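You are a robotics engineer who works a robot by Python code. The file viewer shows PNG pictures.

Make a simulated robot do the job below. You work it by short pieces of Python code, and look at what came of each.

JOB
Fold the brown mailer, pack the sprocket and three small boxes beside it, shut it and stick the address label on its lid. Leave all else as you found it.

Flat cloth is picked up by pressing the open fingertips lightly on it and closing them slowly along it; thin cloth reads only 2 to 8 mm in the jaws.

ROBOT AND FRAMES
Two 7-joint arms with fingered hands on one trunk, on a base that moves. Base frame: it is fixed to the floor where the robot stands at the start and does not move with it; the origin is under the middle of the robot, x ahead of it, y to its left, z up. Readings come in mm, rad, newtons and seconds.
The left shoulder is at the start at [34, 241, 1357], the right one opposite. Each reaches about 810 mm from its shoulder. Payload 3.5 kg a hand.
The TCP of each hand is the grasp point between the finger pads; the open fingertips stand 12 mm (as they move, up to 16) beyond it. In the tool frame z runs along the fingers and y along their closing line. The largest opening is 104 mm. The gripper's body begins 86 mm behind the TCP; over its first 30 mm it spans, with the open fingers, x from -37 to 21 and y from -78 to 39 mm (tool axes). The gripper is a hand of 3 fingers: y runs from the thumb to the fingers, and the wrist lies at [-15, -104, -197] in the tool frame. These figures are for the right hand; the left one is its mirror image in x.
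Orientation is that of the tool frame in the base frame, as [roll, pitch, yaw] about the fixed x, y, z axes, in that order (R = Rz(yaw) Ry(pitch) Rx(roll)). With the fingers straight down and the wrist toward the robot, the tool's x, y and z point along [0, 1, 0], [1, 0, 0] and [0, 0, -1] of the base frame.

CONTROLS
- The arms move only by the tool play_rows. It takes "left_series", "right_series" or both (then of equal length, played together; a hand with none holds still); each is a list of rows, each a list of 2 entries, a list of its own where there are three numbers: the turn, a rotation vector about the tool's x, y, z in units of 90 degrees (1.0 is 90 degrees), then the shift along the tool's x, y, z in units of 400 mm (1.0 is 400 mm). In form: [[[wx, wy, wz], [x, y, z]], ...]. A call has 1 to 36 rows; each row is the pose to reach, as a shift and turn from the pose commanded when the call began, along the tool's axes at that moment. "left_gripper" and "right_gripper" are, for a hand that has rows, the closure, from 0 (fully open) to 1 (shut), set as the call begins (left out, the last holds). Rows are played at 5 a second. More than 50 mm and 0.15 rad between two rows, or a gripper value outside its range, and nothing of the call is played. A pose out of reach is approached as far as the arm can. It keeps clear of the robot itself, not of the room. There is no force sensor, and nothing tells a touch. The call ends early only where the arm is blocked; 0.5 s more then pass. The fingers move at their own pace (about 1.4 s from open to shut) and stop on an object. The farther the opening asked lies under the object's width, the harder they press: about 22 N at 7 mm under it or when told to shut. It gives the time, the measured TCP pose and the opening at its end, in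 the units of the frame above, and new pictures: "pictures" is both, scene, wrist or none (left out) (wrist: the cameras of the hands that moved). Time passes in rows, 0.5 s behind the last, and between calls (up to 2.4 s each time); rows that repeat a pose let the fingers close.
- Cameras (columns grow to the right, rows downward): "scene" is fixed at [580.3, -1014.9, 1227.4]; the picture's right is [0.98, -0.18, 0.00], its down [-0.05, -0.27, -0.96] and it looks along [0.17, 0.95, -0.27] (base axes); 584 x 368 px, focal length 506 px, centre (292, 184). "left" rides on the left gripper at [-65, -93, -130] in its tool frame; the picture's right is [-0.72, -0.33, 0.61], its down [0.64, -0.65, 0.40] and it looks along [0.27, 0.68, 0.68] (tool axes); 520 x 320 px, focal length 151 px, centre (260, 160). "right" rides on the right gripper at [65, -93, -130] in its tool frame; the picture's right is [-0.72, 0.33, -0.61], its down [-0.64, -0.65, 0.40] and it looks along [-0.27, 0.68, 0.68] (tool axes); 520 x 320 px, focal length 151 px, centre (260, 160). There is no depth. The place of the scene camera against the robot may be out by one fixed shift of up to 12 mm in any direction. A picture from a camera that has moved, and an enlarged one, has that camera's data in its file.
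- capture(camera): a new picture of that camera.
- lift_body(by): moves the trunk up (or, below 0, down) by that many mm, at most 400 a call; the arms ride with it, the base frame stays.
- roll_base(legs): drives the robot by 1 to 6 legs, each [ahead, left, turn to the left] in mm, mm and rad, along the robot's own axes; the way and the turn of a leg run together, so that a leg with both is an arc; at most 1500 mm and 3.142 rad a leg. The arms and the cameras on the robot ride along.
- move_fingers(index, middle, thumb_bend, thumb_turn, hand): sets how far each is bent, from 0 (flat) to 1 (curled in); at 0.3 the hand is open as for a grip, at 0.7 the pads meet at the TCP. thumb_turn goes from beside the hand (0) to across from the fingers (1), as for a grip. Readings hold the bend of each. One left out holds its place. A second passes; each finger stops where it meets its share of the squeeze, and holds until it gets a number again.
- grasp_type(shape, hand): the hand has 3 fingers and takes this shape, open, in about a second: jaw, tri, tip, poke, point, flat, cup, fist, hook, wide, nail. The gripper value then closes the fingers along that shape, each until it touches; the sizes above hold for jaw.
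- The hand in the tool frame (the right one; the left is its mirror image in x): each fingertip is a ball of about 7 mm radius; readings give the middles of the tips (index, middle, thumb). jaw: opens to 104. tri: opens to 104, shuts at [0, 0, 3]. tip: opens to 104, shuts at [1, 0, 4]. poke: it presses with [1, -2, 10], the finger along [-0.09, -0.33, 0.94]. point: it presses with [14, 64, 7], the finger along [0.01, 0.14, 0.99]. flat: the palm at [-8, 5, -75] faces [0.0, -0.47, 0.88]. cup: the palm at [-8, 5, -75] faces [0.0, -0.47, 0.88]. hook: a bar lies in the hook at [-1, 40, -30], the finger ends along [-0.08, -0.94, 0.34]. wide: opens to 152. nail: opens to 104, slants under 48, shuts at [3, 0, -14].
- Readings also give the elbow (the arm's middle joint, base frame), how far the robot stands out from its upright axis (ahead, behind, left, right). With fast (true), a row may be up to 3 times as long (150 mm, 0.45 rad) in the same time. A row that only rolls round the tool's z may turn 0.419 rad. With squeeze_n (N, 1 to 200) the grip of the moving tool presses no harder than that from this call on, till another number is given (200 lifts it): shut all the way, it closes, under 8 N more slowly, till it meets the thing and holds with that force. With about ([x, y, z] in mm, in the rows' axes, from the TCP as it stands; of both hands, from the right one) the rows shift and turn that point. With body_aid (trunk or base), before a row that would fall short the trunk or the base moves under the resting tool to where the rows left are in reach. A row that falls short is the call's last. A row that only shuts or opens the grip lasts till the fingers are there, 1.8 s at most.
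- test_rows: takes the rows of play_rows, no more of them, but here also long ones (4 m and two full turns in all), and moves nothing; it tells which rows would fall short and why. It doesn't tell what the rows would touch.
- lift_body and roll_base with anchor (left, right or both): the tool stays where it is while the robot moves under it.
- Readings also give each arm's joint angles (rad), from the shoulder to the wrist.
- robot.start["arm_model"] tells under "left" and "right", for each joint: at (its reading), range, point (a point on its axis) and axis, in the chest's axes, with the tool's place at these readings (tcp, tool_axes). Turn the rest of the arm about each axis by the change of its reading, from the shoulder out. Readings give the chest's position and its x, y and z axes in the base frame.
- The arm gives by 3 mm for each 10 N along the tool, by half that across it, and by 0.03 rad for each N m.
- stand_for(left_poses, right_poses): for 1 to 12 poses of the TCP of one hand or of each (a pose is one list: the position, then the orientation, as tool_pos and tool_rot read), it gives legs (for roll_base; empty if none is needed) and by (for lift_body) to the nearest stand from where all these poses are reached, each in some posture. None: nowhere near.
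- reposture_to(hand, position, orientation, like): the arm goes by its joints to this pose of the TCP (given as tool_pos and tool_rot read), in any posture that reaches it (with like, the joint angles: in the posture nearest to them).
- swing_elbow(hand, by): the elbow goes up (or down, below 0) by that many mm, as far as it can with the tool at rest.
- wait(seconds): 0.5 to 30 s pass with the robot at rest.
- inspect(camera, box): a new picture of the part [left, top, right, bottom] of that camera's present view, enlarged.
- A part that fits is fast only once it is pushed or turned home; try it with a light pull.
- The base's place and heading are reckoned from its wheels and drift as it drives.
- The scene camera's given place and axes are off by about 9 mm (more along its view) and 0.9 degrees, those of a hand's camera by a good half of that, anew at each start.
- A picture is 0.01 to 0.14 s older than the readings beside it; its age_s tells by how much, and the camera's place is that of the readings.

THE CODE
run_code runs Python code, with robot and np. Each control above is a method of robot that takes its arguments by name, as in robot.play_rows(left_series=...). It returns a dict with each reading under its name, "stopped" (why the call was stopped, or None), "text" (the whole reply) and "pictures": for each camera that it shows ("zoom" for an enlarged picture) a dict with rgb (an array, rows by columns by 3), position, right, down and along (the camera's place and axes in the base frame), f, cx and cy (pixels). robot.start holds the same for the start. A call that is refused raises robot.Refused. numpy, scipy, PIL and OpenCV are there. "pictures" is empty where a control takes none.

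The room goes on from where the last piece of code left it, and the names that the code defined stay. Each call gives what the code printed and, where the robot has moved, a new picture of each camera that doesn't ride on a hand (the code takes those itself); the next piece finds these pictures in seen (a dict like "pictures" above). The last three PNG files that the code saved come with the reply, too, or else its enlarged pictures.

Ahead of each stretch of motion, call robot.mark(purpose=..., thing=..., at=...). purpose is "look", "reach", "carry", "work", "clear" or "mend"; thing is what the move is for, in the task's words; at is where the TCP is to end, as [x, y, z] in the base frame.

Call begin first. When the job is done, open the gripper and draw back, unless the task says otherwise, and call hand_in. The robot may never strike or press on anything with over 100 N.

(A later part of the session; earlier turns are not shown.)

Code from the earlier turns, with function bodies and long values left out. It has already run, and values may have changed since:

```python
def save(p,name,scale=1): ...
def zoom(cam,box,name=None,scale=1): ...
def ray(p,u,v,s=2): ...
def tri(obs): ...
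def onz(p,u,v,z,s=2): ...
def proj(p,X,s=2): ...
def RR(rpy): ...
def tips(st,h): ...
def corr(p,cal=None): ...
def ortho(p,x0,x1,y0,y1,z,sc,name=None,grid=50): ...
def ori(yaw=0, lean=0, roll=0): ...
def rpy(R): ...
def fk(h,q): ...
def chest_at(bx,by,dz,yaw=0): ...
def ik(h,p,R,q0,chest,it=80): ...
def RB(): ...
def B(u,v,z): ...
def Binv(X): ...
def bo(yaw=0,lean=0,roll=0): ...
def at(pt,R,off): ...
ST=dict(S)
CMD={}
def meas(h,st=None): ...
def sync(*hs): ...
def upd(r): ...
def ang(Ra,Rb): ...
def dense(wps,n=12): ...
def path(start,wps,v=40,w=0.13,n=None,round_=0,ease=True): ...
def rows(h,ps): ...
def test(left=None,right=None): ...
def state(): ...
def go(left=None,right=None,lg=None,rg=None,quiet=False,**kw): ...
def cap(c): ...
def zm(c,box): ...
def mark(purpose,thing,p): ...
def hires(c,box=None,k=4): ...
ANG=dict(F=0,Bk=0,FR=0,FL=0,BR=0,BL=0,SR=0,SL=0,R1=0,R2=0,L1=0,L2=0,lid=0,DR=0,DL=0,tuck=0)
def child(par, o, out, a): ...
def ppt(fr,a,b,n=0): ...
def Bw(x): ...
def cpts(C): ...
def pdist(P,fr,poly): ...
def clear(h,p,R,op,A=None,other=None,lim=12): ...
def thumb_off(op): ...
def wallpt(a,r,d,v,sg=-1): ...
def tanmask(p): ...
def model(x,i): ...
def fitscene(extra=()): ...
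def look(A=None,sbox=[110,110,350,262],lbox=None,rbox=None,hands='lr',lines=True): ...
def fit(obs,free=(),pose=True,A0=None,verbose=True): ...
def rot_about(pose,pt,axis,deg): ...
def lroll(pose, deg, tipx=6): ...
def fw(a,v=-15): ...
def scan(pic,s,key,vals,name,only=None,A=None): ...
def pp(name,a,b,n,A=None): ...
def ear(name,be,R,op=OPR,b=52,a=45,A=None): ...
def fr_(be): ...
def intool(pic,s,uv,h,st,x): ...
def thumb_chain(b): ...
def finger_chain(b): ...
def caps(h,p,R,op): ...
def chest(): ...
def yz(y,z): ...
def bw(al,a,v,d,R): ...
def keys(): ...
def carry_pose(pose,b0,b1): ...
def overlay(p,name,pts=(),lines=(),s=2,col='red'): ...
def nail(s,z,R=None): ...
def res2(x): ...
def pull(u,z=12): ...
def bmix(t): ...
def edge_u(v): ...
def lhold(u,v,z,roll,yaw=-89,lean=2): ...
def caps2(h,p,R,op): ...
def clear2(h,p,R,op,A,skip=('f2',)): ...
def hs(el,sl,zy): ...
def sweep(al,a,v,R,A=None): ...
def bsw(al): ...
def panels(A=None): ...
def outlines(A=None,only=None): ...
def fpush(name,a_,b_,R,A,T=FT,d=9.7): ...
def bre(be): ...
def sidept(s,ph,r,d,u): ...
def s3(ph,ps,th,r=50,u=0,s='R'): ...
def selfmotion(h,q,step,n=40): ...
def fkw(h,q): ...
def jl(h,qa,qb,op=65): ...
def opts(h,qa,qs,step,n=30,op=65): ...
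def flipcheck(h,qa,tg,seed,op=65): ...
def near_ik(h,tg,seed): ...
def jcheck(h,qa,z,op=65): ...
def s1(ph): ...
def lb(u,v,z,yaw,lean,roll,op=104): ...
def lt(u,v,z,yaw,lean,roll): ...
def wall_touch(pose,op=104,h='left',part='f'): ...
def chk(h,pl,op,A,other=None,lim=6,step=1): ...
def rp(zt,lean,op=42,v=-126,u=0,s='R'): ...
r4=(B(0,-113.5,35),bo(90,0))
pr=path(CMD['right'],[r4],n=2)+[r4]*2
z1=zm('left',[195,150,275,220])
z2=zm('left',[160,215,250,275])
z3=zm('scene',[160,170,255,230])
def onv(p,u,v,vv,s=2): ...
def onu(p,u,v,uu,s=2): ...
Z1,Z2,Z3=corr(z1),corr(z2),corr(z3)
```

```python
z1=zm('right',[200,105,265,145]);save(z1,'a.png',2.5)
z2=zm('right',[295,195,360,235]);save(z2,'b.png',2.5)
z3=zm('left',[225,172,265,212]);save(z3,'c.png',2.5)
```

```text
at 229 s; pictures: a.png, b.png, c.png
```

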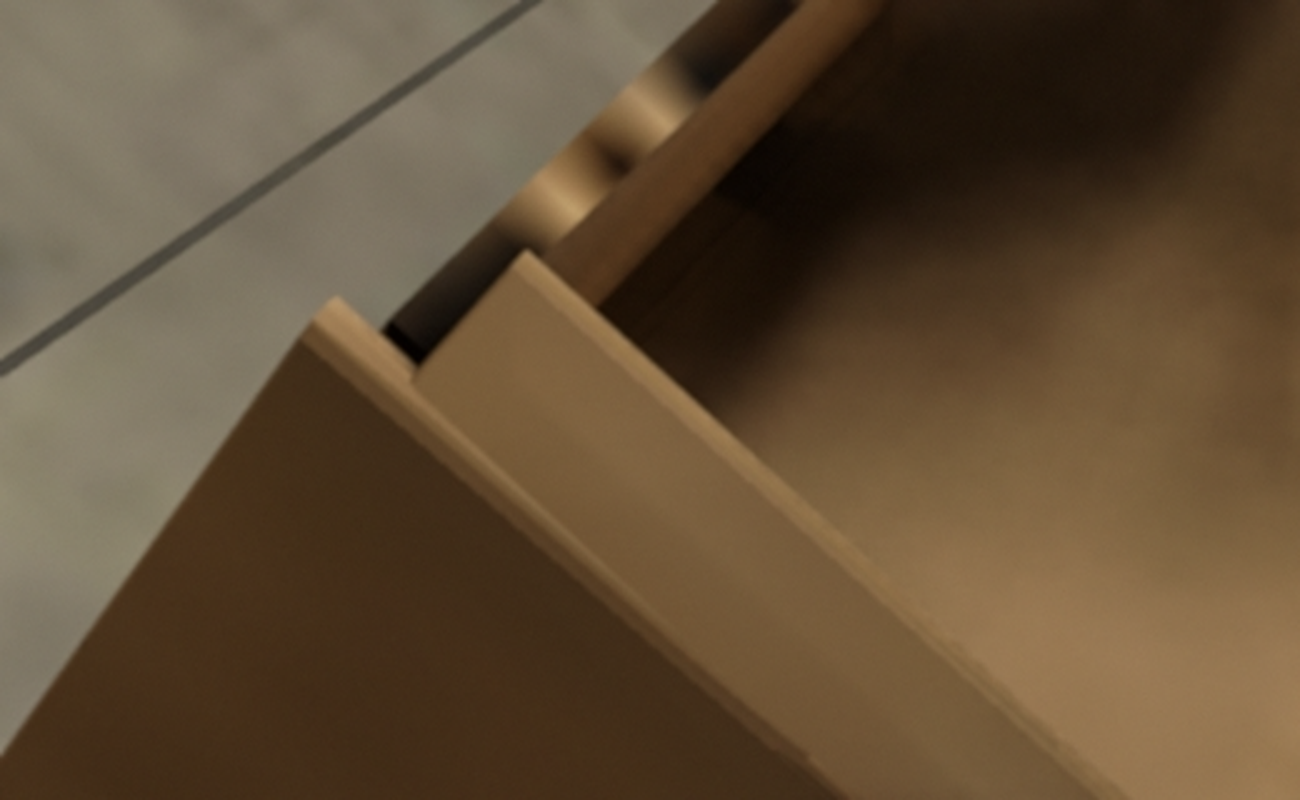

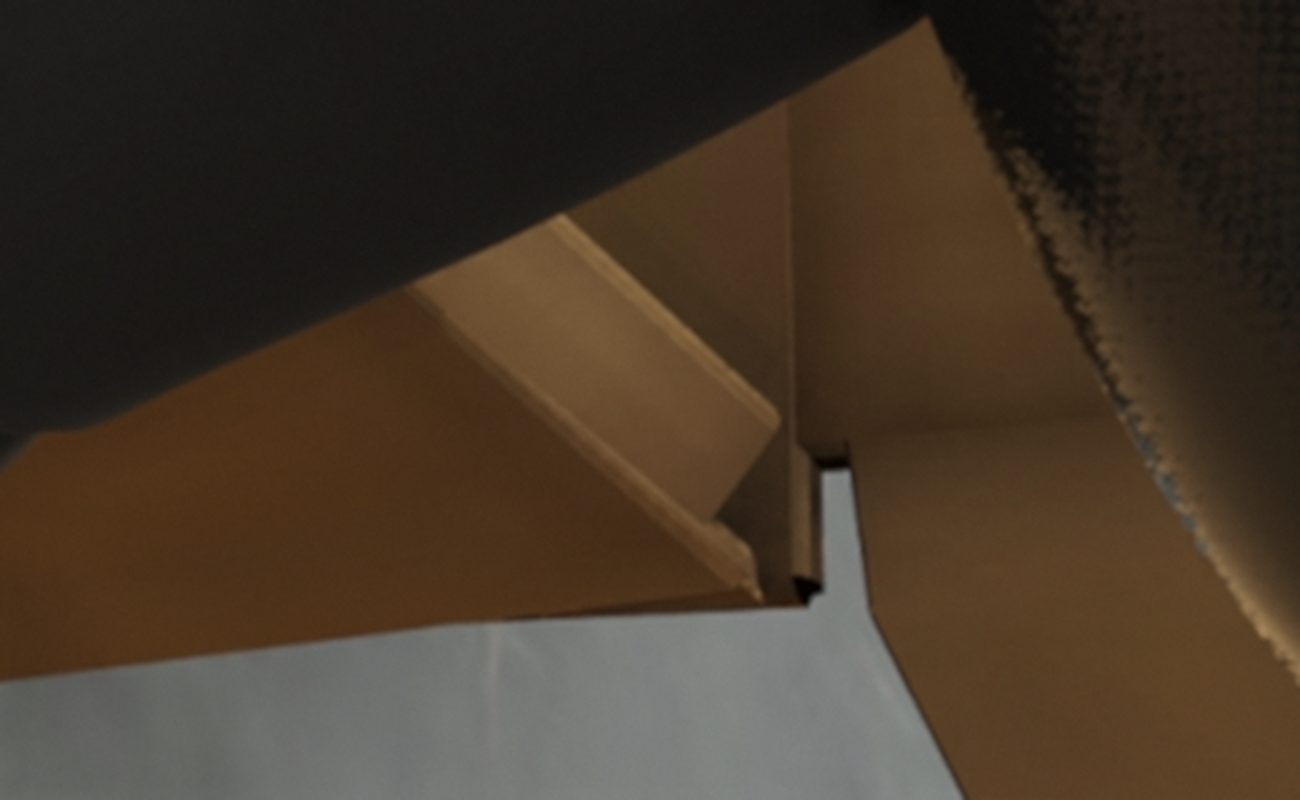

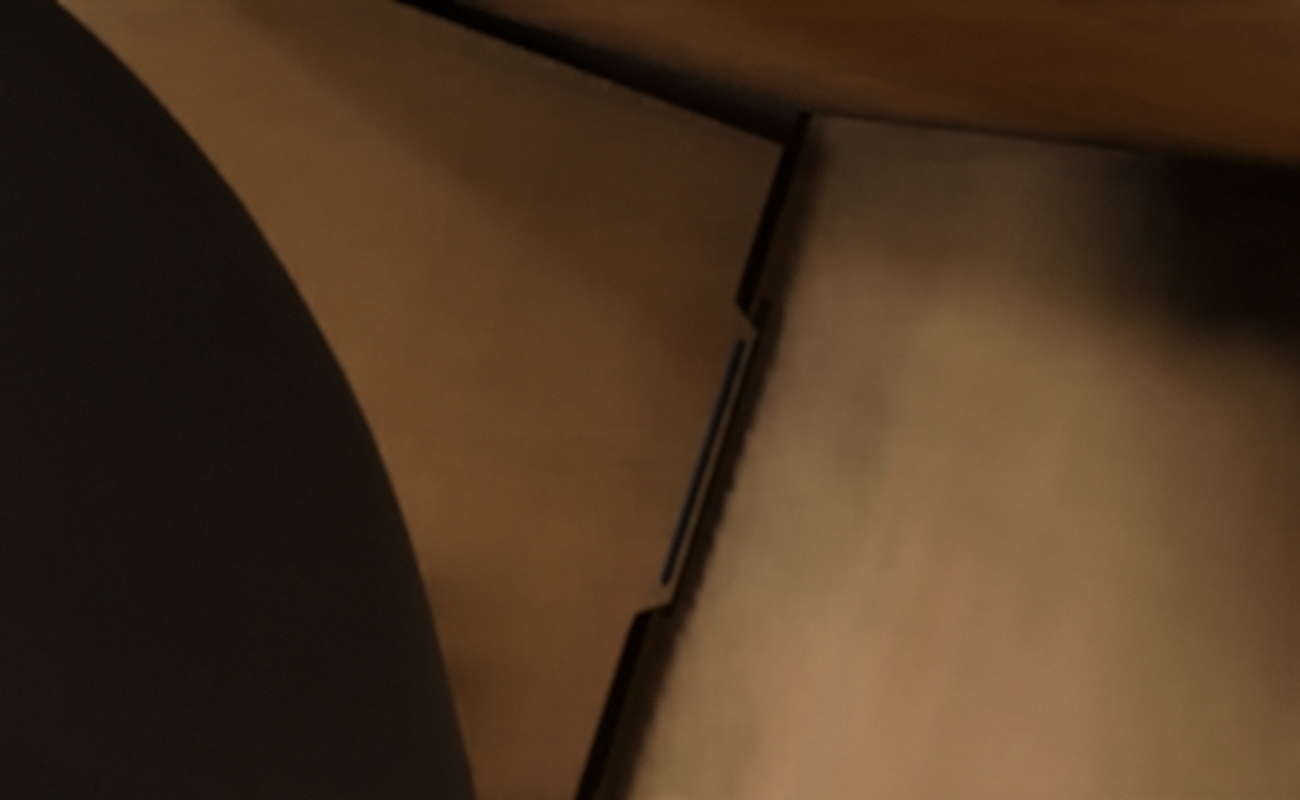

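```python
r5=(B(0,-114.5,31.5),bo(90,-13))
pr=path(CMD['right'],[r5],n=3)
chk('right',pr,10,{'SR':90,'R1':90,'R2':90},other=('left',*meas('left'),104),lim=-3)
test(right=pr)
mark('work','brown mailer: seat the right tabs',r5[0])
go(right=pr)
z3=zm('left',[225,172,265,212]);save(z3,'c.png',2.5)
z2=zm('scene',[160,170,255,230]);save(z2,'b.png',2.5)
```

```text
2 [  -0. -115.   32.] {'R2': ('f', -3)}
every row is in reach
right fingertips at the last pose, as now bent (base frame): [[594.0, 97.0, 880.0], [611.0, 99.0, 879.0], [600.0, 76.0, 887.0]]
left box [-56.2  19.3  26.7] err [ 2.2 -0.7  4.6] rot 1.5 open 99.1 tips [[-97.5, -20.6, 41.6], [-84.0, -30.8, 46.6], [-16.8, 58.7, 8.9]]
right box [   1.6 -115.6   36.9] err [ 1.6 -1.1  5.4] rot 0.3 open 16.5 tips [[-3.7, -108.5, 34.4], [12.5, -105.5, 34.5], [1.5, -127.0, 38.0]]
at 230 s; pictures: scene, c.png, b.png
```

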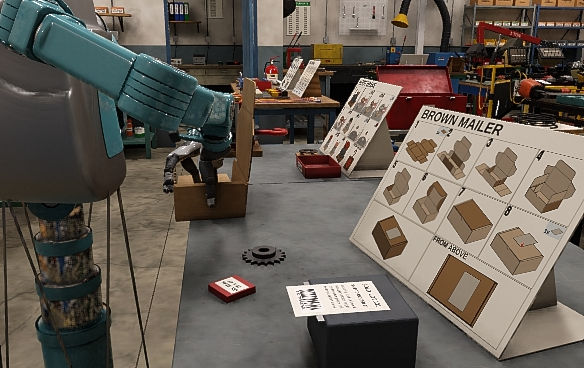

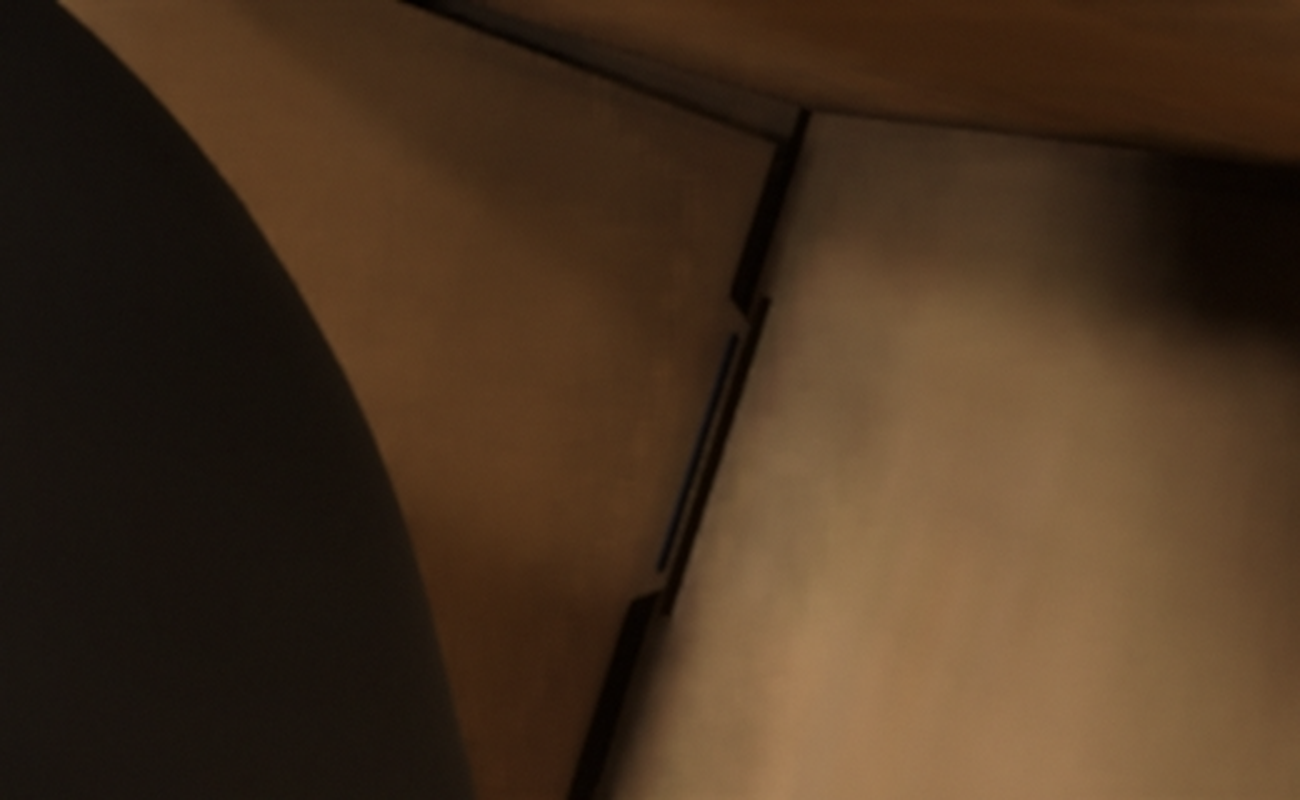

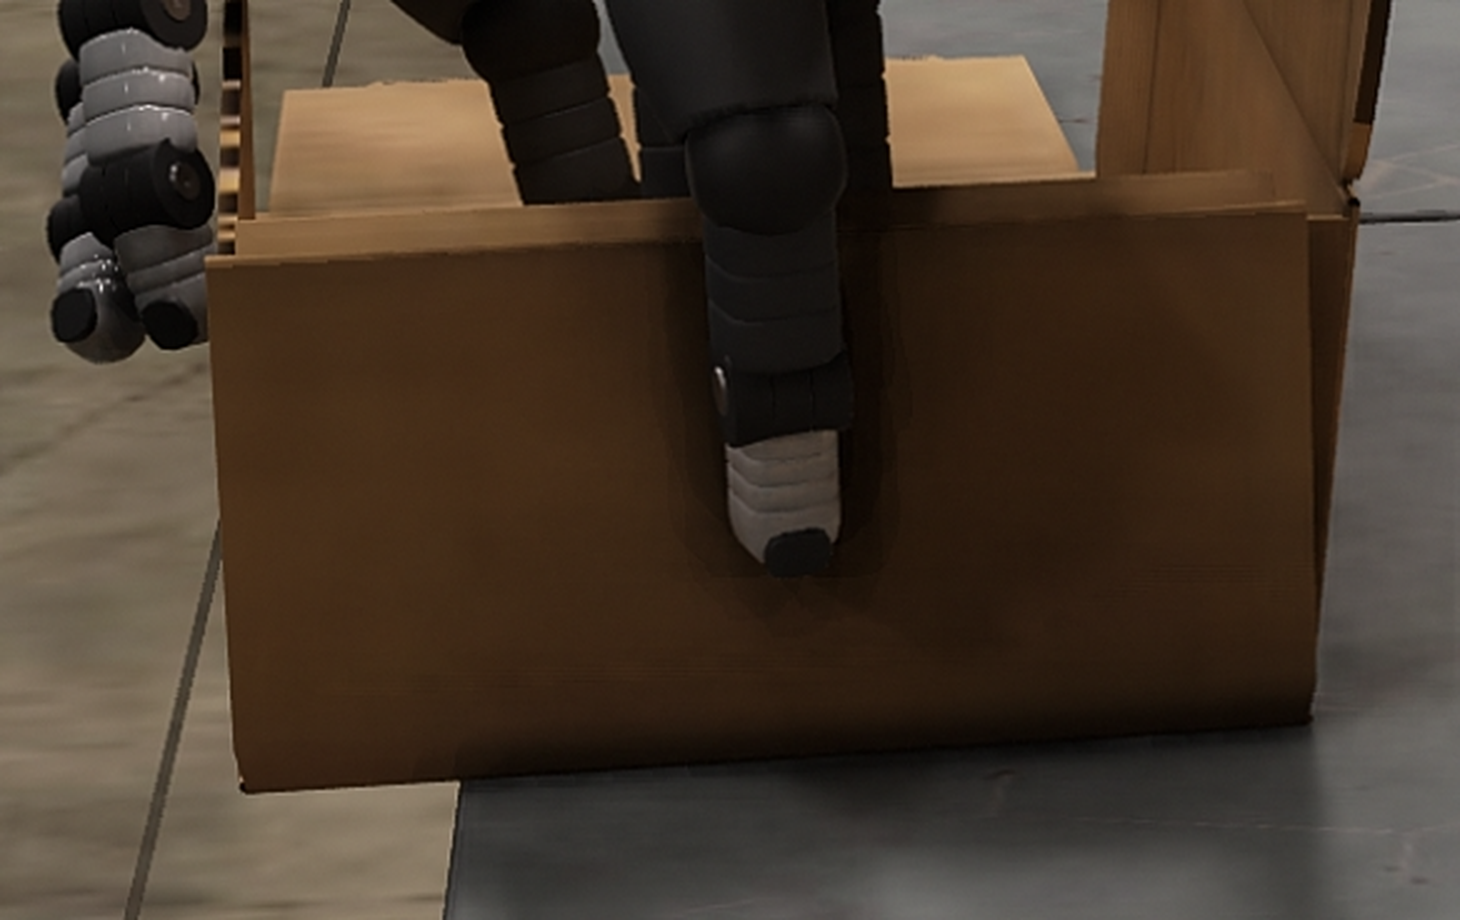

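```python
ANG.update(F=91,Bk=85,SR=90,R1=60,R2=120)
r6=(B(0,-115,13),bo(90,-8,-31))
pr=path(CMD['right'],[(B(0,-115,27),bo(90,-8,-31)),r6],v=5,w=0.12,round_=3)
print(len(pr))
chk('right',pr,10,{},other=('left',*meas('left'),104),lim=2)
test(right=pr);print(near_ik('right',r6,ST['right_joint angles']).round(2),ST['right_joint angles'])
```

```text
9
0 [   0. -115.   31.] {'FR': ('t2', -2), 'BR': ('f', -1), 'SR': ('t2', 0), 'R2': ('f', -2)}
1 [  -0. -115.   30.] {'FR': ('t2', -2), 'BR': ('f', 0), 'SR': ('t2', 0), 'R2': ('f', -2)}
2 [  -0. -115.   29.] {'FR': ('t2', -2), 'BR': ('f', 0), 'SR': ('t2', 1), 'R2': ('f', -2)}
3 [   0. -115.   28.] {'FR': ('t2', -2), 'BR': ('f', 0), 'SR': ('t2', 1), 'R2': ('f', -2)}
4 [   0. -115.   27.] {'FR': ('t2', -1), 'BR': ('f', 0), 'SR': ('t2', 1), 'R2': ('f', -2)}
5 [   0. -115.   24.] {'FR': ('t2', -1), 'BR': ('f', -1), 'SR': ('t2', 1), 'R2': ('f', -2)}
6 [   0. -115.   20.] {'FR': ('t2', -1), 'BR': ('f', 0), 'SR': ('t2', 1), 'R2': ('f', -2)}
7 [   0. -115.   15.] {'base': ('f', 0), 'FR': ('t2', -1), 'BR': ('f', 0), 'SR': ('t2', 1), 'R1': ('palm', -1), 'R2': ('f', -2)}
8 [   0. -115.   13.] {'base': ('f', -2), 'FR': ('t2', -1), 'BR': ('f', 0), 'SR': ('t2', 1), 'R1': ('palm', -2), 'R2': ('palm', -3), 'table': ('f', 1)}
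every row is in reach
right fingertips at the last pose, as now bent (base frame): [[597.0, 94.0, 861.0], [610.0, 97.0, 869.0], [600.0, 76.0, 866.0]]
[ 0.8  0.9 -1.5  2.3 -2.9  0.9  3.1] [1.23, 0.777, -1.609, 2.054, -1.883, 1.018, 2.838]
at 230 s; pictures: scene
```

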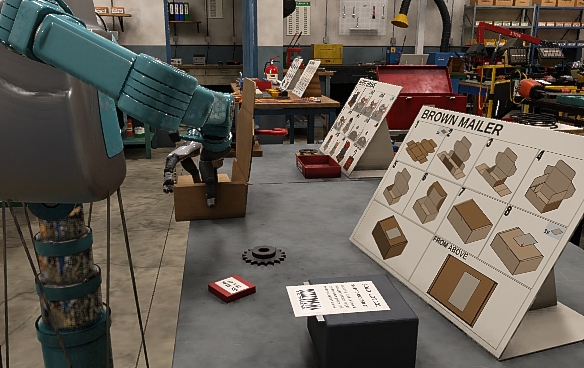

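```python
def jtrace(h,pl,q=None,every=1):
    q=np.array(q if q is not None else ST[h+'_joint angles']);out=[]
    for ps in pl: q=near_ik(h,ps,q);out.append(q.copy())
    return np.array(out)
def palm_z(lean,roll):
    for z in np.arange(45,0,-.5):
        N,P_,Rr=cpts(caps2('right',B(0,-115,z),bo(90,lean,roll),10));N=np.array(N);Pb=Binv(P_);m=~np.isin(N,['f2','t2','f1'])
        d=np.hypot(np.maximum(np.abs(Pb[m,1]+115)-4.5,0),np.maximum(Pb[m,2]-81.5,0))-Rr[m];d[Pb[m,0]<-74]=99
        if d.min()<0: return z,str(N[m][d.argmin()]),Pb[m][d.argmin()].round()
for lean,roll in[(-8,-38),(0,-35),(5,-32),(10,-30),(15,-25),(10,-36),(20,-20)]:
    tg=(B(0,-115,20),bo(90,lean,roll));pl=path(CMD['right'],[tg],n=12)
    print(lean,roll,palm_z(lean,roll),jtrace('right',pl)[-1].round(2).tolist())
```

```text
-8 -38 (np.float64(22.5), 'palm', array([-69., -99.,  95.])) [0.84, 0.92, -1.64, 2.35, -3.12, 0.91, 3.17]
0 -35 (np.float64(27.5), 'palm', array([ -62., -100.,   96.])) [0.81, 1.01, -1.56, 2.31, -2.97, 0.65, 3.07]
5 -32 (np.float64(28.0), 'palm', array([ -58., -103.,   97.])) [0.82, 1.05, -1.54, 2.26, -2.79, 0.49, 2.95]
10 -30 (np.float64(27.0), 'palm', array([ -55., -111.,   99.])) [0.85, 1.08, -1.56, 2.21, -2.58, 0.34, 2.78]
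15 -25 (np.float64(24.5), 'f0', array([ -44., -103.,   87.])) [1.0, 1.08, -1.7, 2.13, -2.05, 0.2, 2.38]
10 -36 (np.float64(33.5), 'palm', array([ -63., -111.,   99.])) [0.73, 1.09, -1.48, 2.23, -2.85, 0.33, 2.89]
20 -20 (np.float64(28.5), 'f0', array([ -34., -102.,   87.])) [0.87, 1.08, -1.52, 2.04, -1.27, 0.29, 1.65]
at 230 s; pictures: none, as the robot has not moved
```

```python
r6=(B(0,-115,15),bo(90,10,-30))
pr=path(CMD['right'],[(B(0,-115,28),bo(90,10,-30)),r6],v=5,w=0.13,round_=3)
test(right=pr)
mark('work','brown mailer: press the right fold home',r6[0])
go(right=pr);print(ST['right_joint angles'])
z3=zm('left',[225,172,265,212]);save(z3,'c.png',2.5)
z2=zm('scene',[160,160,255,220]);save(z2,'b.png',2.5)
z1=zm('left',[150,120,300,270]);save(z1,'a.png',2.5)
```

```text
every row is in reach
right fingertips at the last pose, as now bent (base frame): [[595.0, 95.0, 865.0], [609.0, 97.0, 874.0], [602.0, 76.0, 865.0]]
left box [-56.4  19.3  26.7] err [ 2.  -0.7  4.6] rot 1.5 open 99.2 tips [[-97.7, -20.6, 41.6], [-84.2, -30.8, 46.6], [-17.0, 58.7, 8.9]]
right box [   0.2 -118.    24.3] err [ 0.2 -3.   9.3] rot 0.8 open 12.8 tips [[-3.9, -109.7, 21.6], [9.6, -109.5, 29.5], [4.0, -127.7, 23.5]]
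[0.648, 1.084, -1.321, 2.231, -2.44, 0.396, 2.578]
at 232 s; pictures: scene, c.png, b.png, a.png
```

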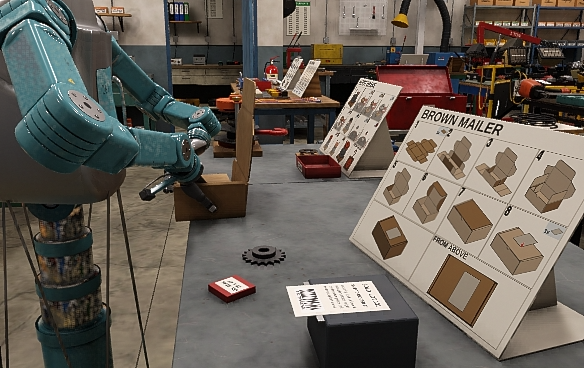

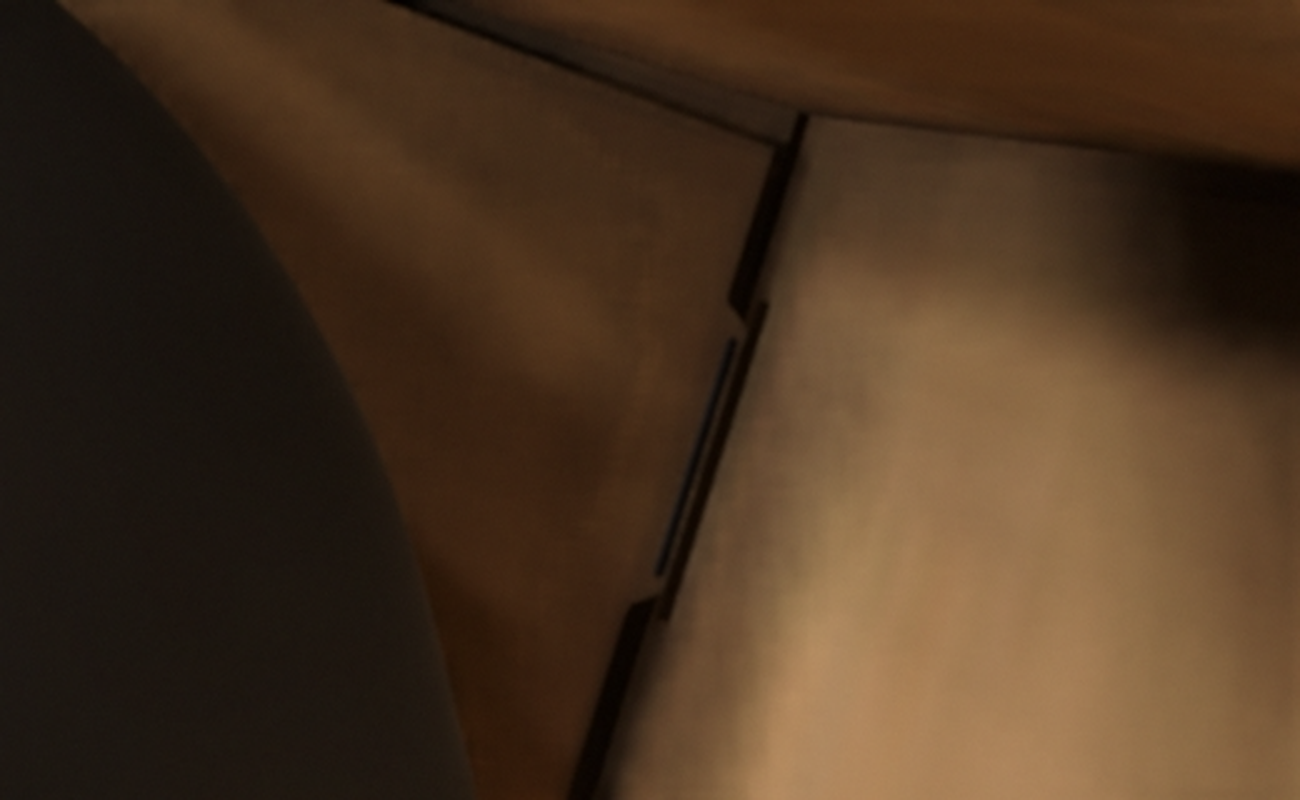

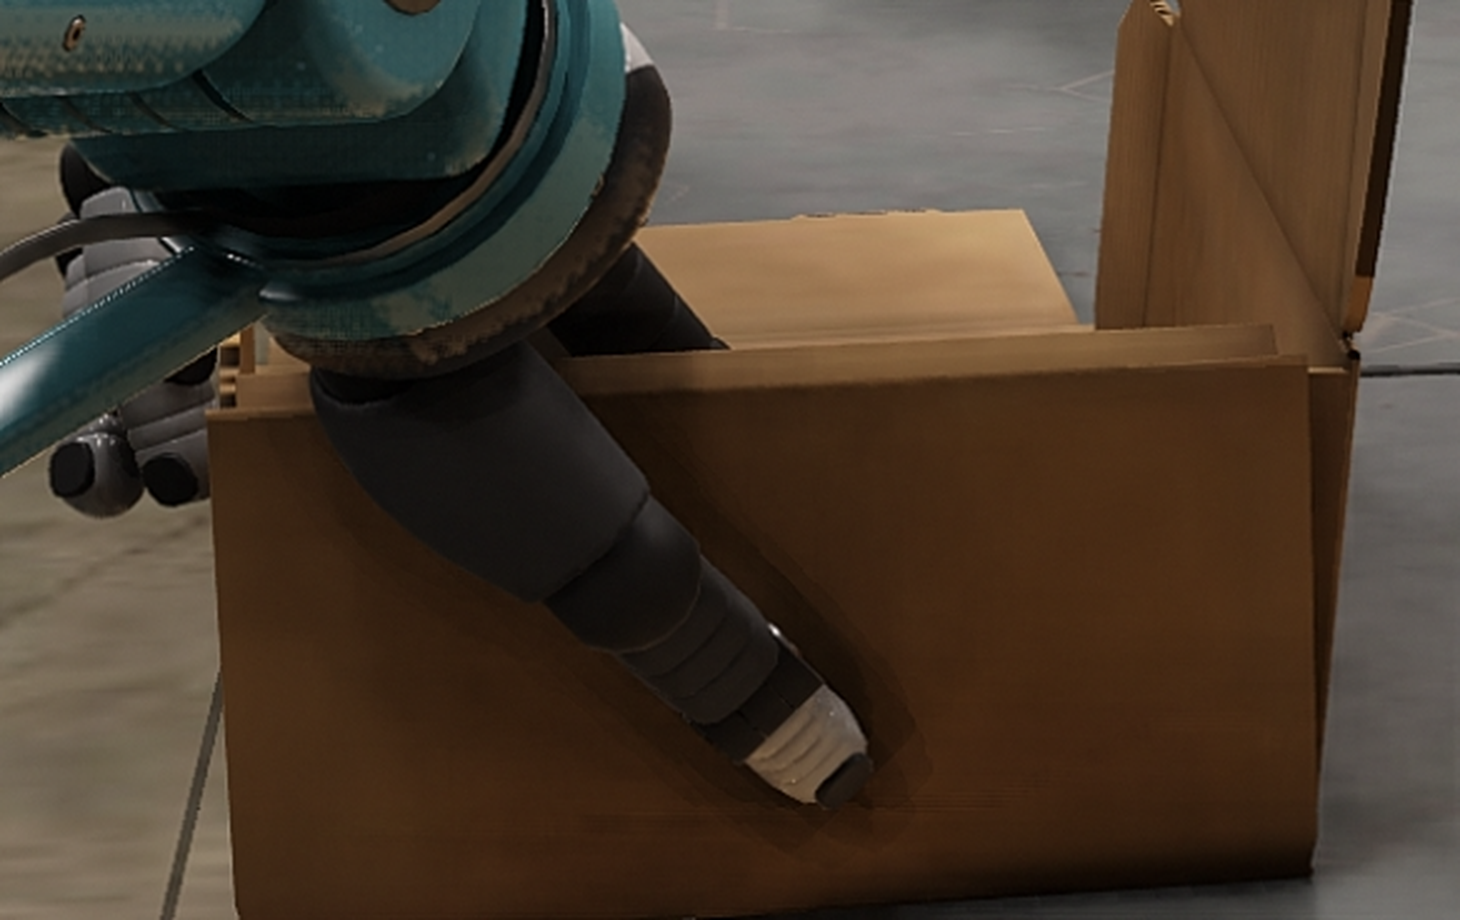

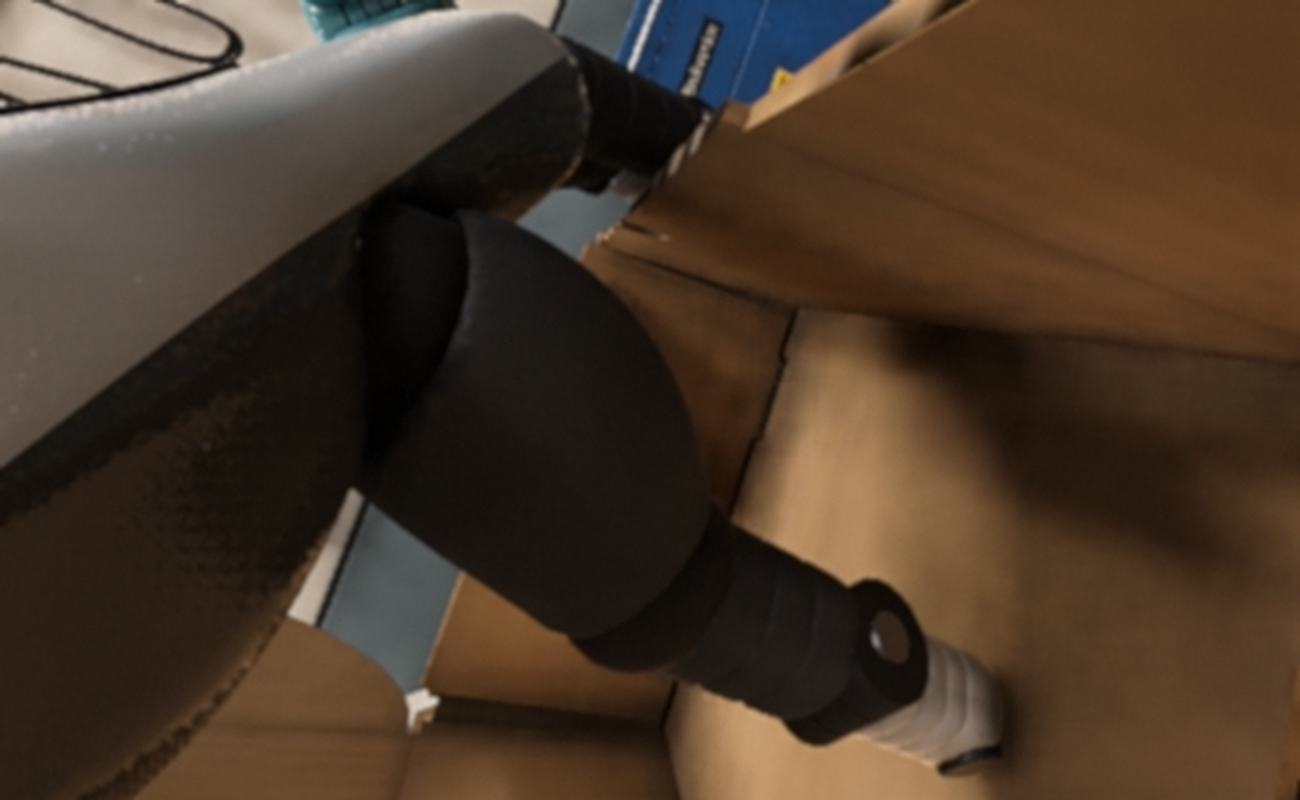

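```python
pr_=cap('right');C=corr(pr_);print(Binv(C['position']))
uv=proj(C,B(-76,-115,78),1);print(uv)
z1=zm('right',[uv[0]-32,uv[1]-20,uv[0]+33,uv[1]+20]);save(z1,'a.png',2.5)
P=hires('right',[60,20,420,300],3);save(P,'b.png')
```

```text
[-113.  -232.8   87.6]
[295.5 112.1]
at 232 s; pictures: a.png, b.png
```

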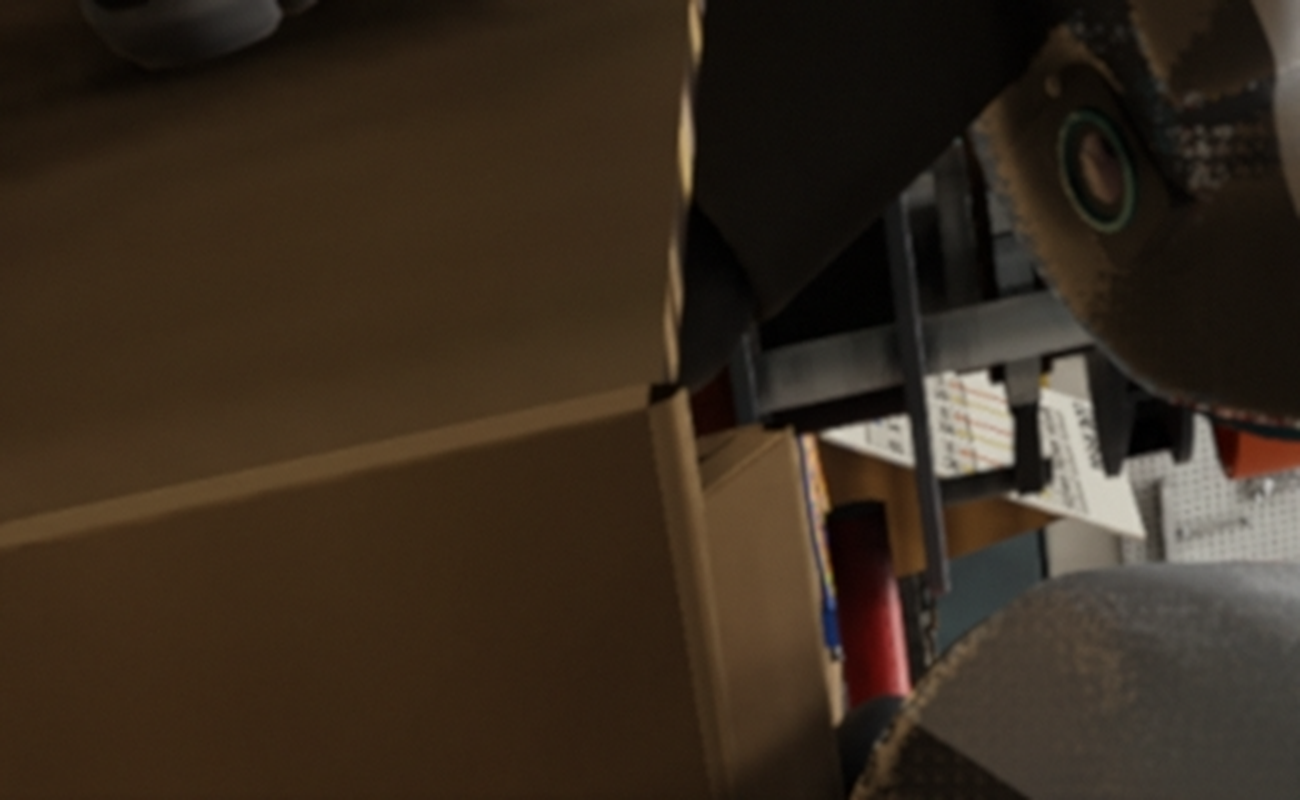

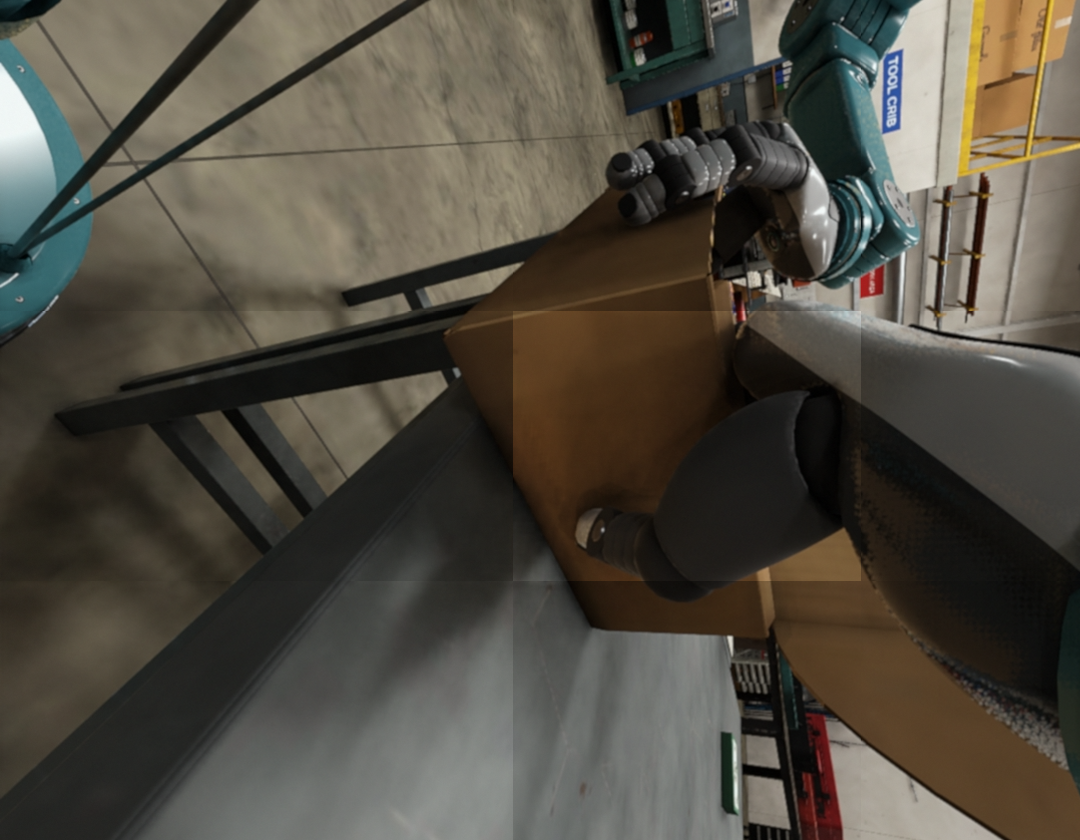

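```python
r7=(B(0,-115,8.5),bo(90,10,-30))
mark('work','brown mailer: press the right fold home',r7[0])
go(right=path(CMD['right'],[r7],n=2))
z3=zm('left',[225,172,265,212]);save(z3,'c.png',2.5)
z2=zm('scene',[160,160,255,220]);save(z2,'b.png',2.5)
z1=zm('right',[uv[0]-32,uv[1]-20,uv[0]+33,uv[1]+20]);save(z1,'a.png',2.5)
```

```text
left box [-56.5  19.4  26.6] err [ 1.9 -0.6  4.5] rot 1.5 open 99.1 tips [[-97.7, -20.6, 41.4], [-84.2, -30.8, 46.5], [-17.2, 58.9, 8.8]]
right box [   0.7 -116.7   20.9] err [ 0.7 -1.7 12.4] rot 0.9 open 12.8 tips [[-3.4, -108.4, 18.2], [10.1, -108.2, 26.1], [4.9, -126.8, 21.3]]
at 233 s; pictures: scene, c.png, b.png, a.png
```

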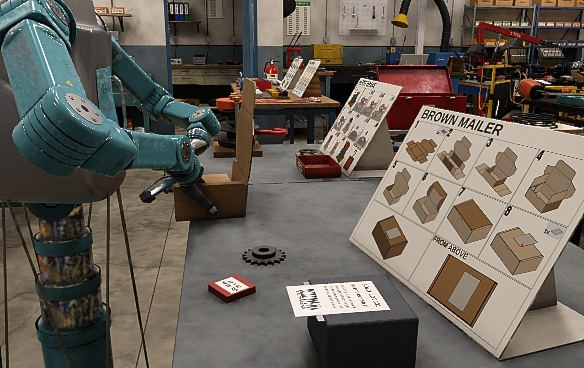

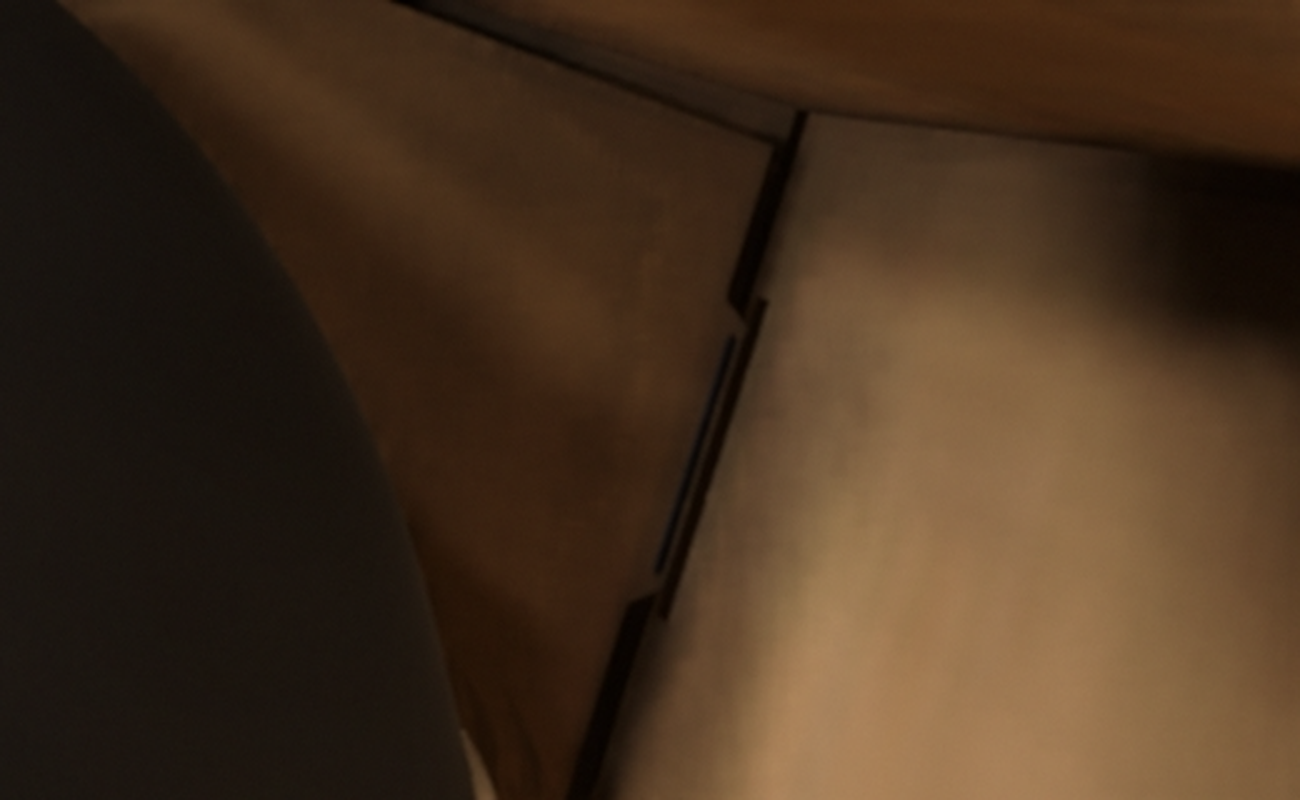

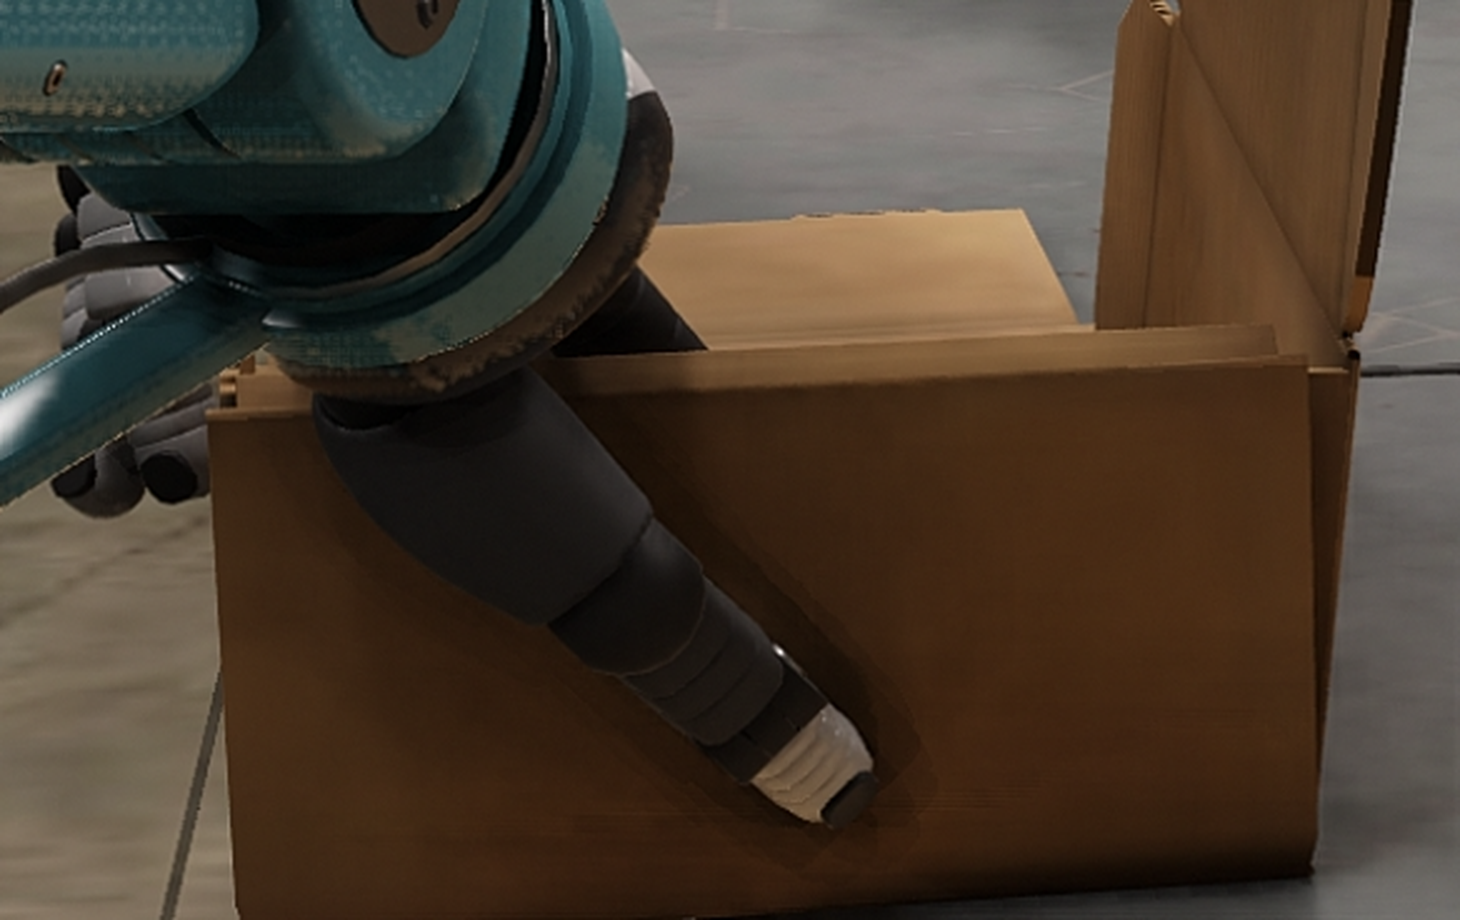

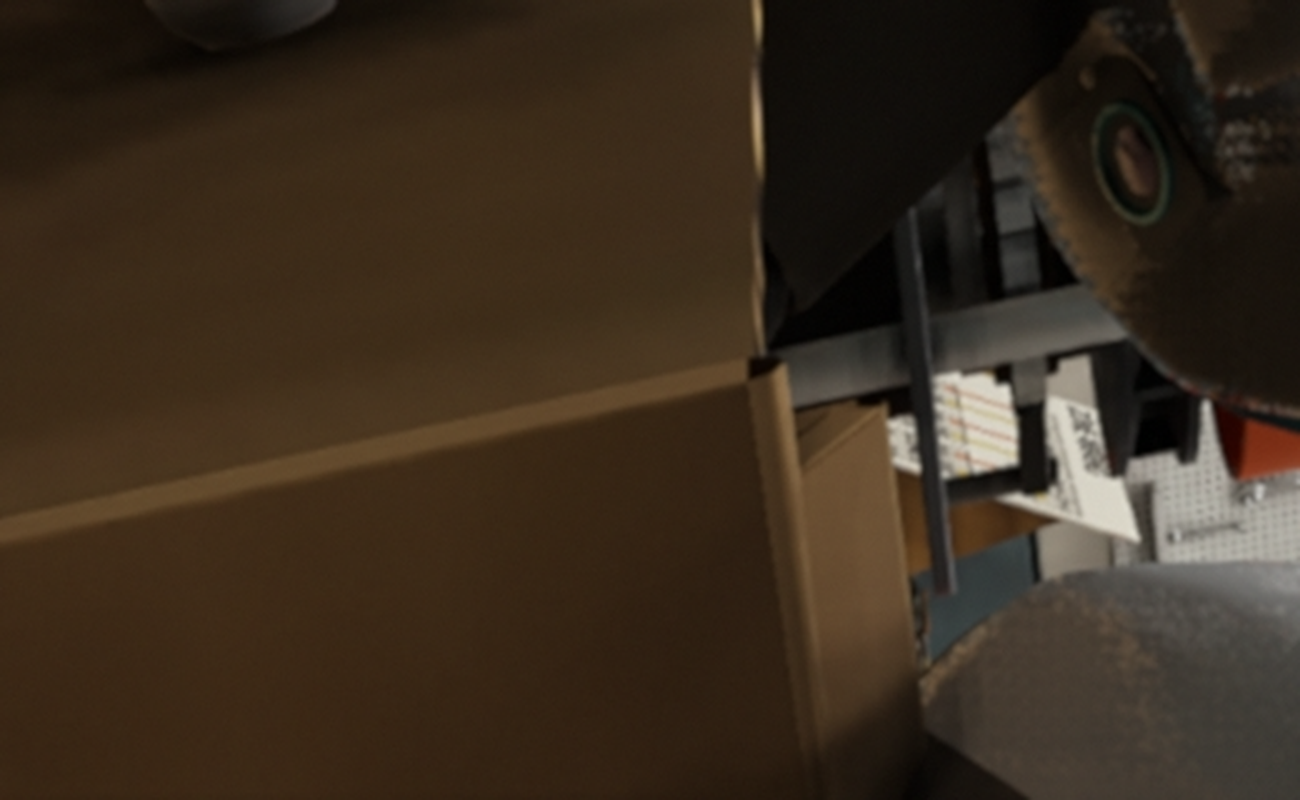

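```python
ANG.update(FR=90,BR=90)
OPE=60
def earpath(name,spec,op=OPE,a=56,b=48):
    out=[]
    bs=[s[0] for s in spec]
    for be in np.arange(bs[0],bs[-1]+.1,(bs[-1]-bs[0])/12):
        y,l,r=[np.interp(be,bs,[s[k] for s in spec]) for k in(1,2,3)]
        out.append((be,ear(name,be,bo(y,l,r),op,b=b,a=a)))
    return out
def echk(name,E,A0={},op=OPE):
    for be,ps in E: print(round(be),Binv(ps[0]).round(),clear2('left',*ps,op,{**A0,name:max(be,0)},skip=('t2',)))
EF=earpath('FL',[(-8,-85,35,5),(60,-90,35,8),(133,-105,30,8)]);echk('FL',EF)
EB=earpath('BL',[(-8,-140,22,35),(50,-120,22,32),(90,-98,18,25),(133,-88,15,20)]);echk('BL',EB,{'FL':90})
print(jtrace('left',[e[1] for e in EF])[[0,-1]].round(2),jtrace('left',[e[1] for e in EB])[[0,6,-1]].round(2))
```

```text
-8 [-91. 131.  79.] ((np.float64(4.9), 'FL'), (np.float64(6.5), 'FL', 't1'))
4 [-82. 134.  79.] ((np.float64(-1.7), 'FL'), (np.float64(0.9), 'FL', 't1'))
16 [-73. 134.  79.] ((np.float64(-1.9), 'FL'), (np.float64(4.0), 'FL', 't1'))
27 [-64. 132.  78.] ((np.float64(-2.0), 'FL'), (np.float64(6.8), 'FL', 't1'))
39 [-55. 128.  78.] ((np.float64(-2.2), 'FL'), (np.float64(9.3), 'FL', 't1'))
51 [-47. 123.  78.] ((np.float64(-2.3), 'FL'), (np.float64(11.2), 'FL', 't1'))
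62 [-41. 115.  78.] ((np.float64(-2.4), 'FL'), (np.float64(12.5), 'FL', 't1'))
74 [-37. 107.  77.] ((np.float64(-2.4), 'FL'), (np.float64(12.9), 'FL', 't1'))
86 [-35.  97.  77.] ((np.float64(-2.4), 'FL'), (np.float64(12.9), 'FL', 't1'))
98 [-34.  87.  76.] ((np.float64(-2.4), 'FL'), (np.float64(12.4), 'FL', 't1'))
110 [-36.  77.  76.] ((np.float64(-2.4), 'FL'), (np.float64(11.4), 'FL', 't1'))
121 [-40.  68.  76.] ((np.float64(-2.3), 'FL'), (np.float64(10.1), 'FL', 't1'))
133 [-46.  59.  75.] ((np.float64(-2.3), 'FL'), (np.float64(8.3), 'FL', 't1'))
-8 [ 65. 146.  67.] ((np.float64(4.8), 'BL'), (np.float64(5.1), 'BL', 't1'))
4 [ 57. 146.  68.] ((np.float64(-1.8), 'BL'), (np.float64(-1.3), 'BL', 't1'))
16 [ 48. 144.  69.] ((np.float64(-1.9), 'BL'), (np.float64(0.9), 'BL', 't1'))
27 [ 40. 140.  70.] ((np.float64(-2.0), 'BL'), (np.float64(3.1), 'BL', 't1'))
39 [ 32. 134.  71.] ((np.float64(-2.1), 'BL'), (np.float64(5.1), 'BL', 't1'))
51 [ 26. 127.  72.] ((np.float64(-2.2), 'BL'), (np.float64(7.0), 'BL', 't1'))
62 [ 23. 116.  72.] ((np.float64(-2.2), 'BL'), (np.float64(7.9), 'BL', 't1'))
74 [ 21. 105.  72.] ((np.float64(-2.3), 'BL'), (np.float64(8.6), 'BL', 't1'))
86 [22. 94. 72.] ((np.float64(-2.3), 'BL'), (np.float64(9.2), 'BL', 't1'))
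98 [24. 83. 72.] ((np.float64(-2.4), 'BL'), (np.float64(10.0), 'BL', 't1'))
110 [26. 72. 71.] ((np.float64(-2.4), 'BL'), (np.float64(10.5), 'BL', 't1'))
121 [31. 62. 71.] ((np.float64(-2.4), 'BL'), (np.float64(10.6), 'BL', 't1'))
133 [38. 52. 70.] ((np.float64(-2.4), 'BL'), (np.float64(10.3), 'BL', 't1'))
[[ 0.1  1.3 -0.8  2.2  2.4 -0.5 -1.8]
 [ 0.6  0.9 -1.   2.   2.  -0.8 -1.4]] [[ 0.8  0.7 -0.9  1.3  2.1 -1.6 -2.4]
 [ 0.6  0.9 -0.9  1.9  2.  -0.9 -1.9]
 [ 0.6  0.8 -1.   2.1  1.1 -0.7 -0.7]]
at 233 s; pictures: none, as the robot has not moved
```

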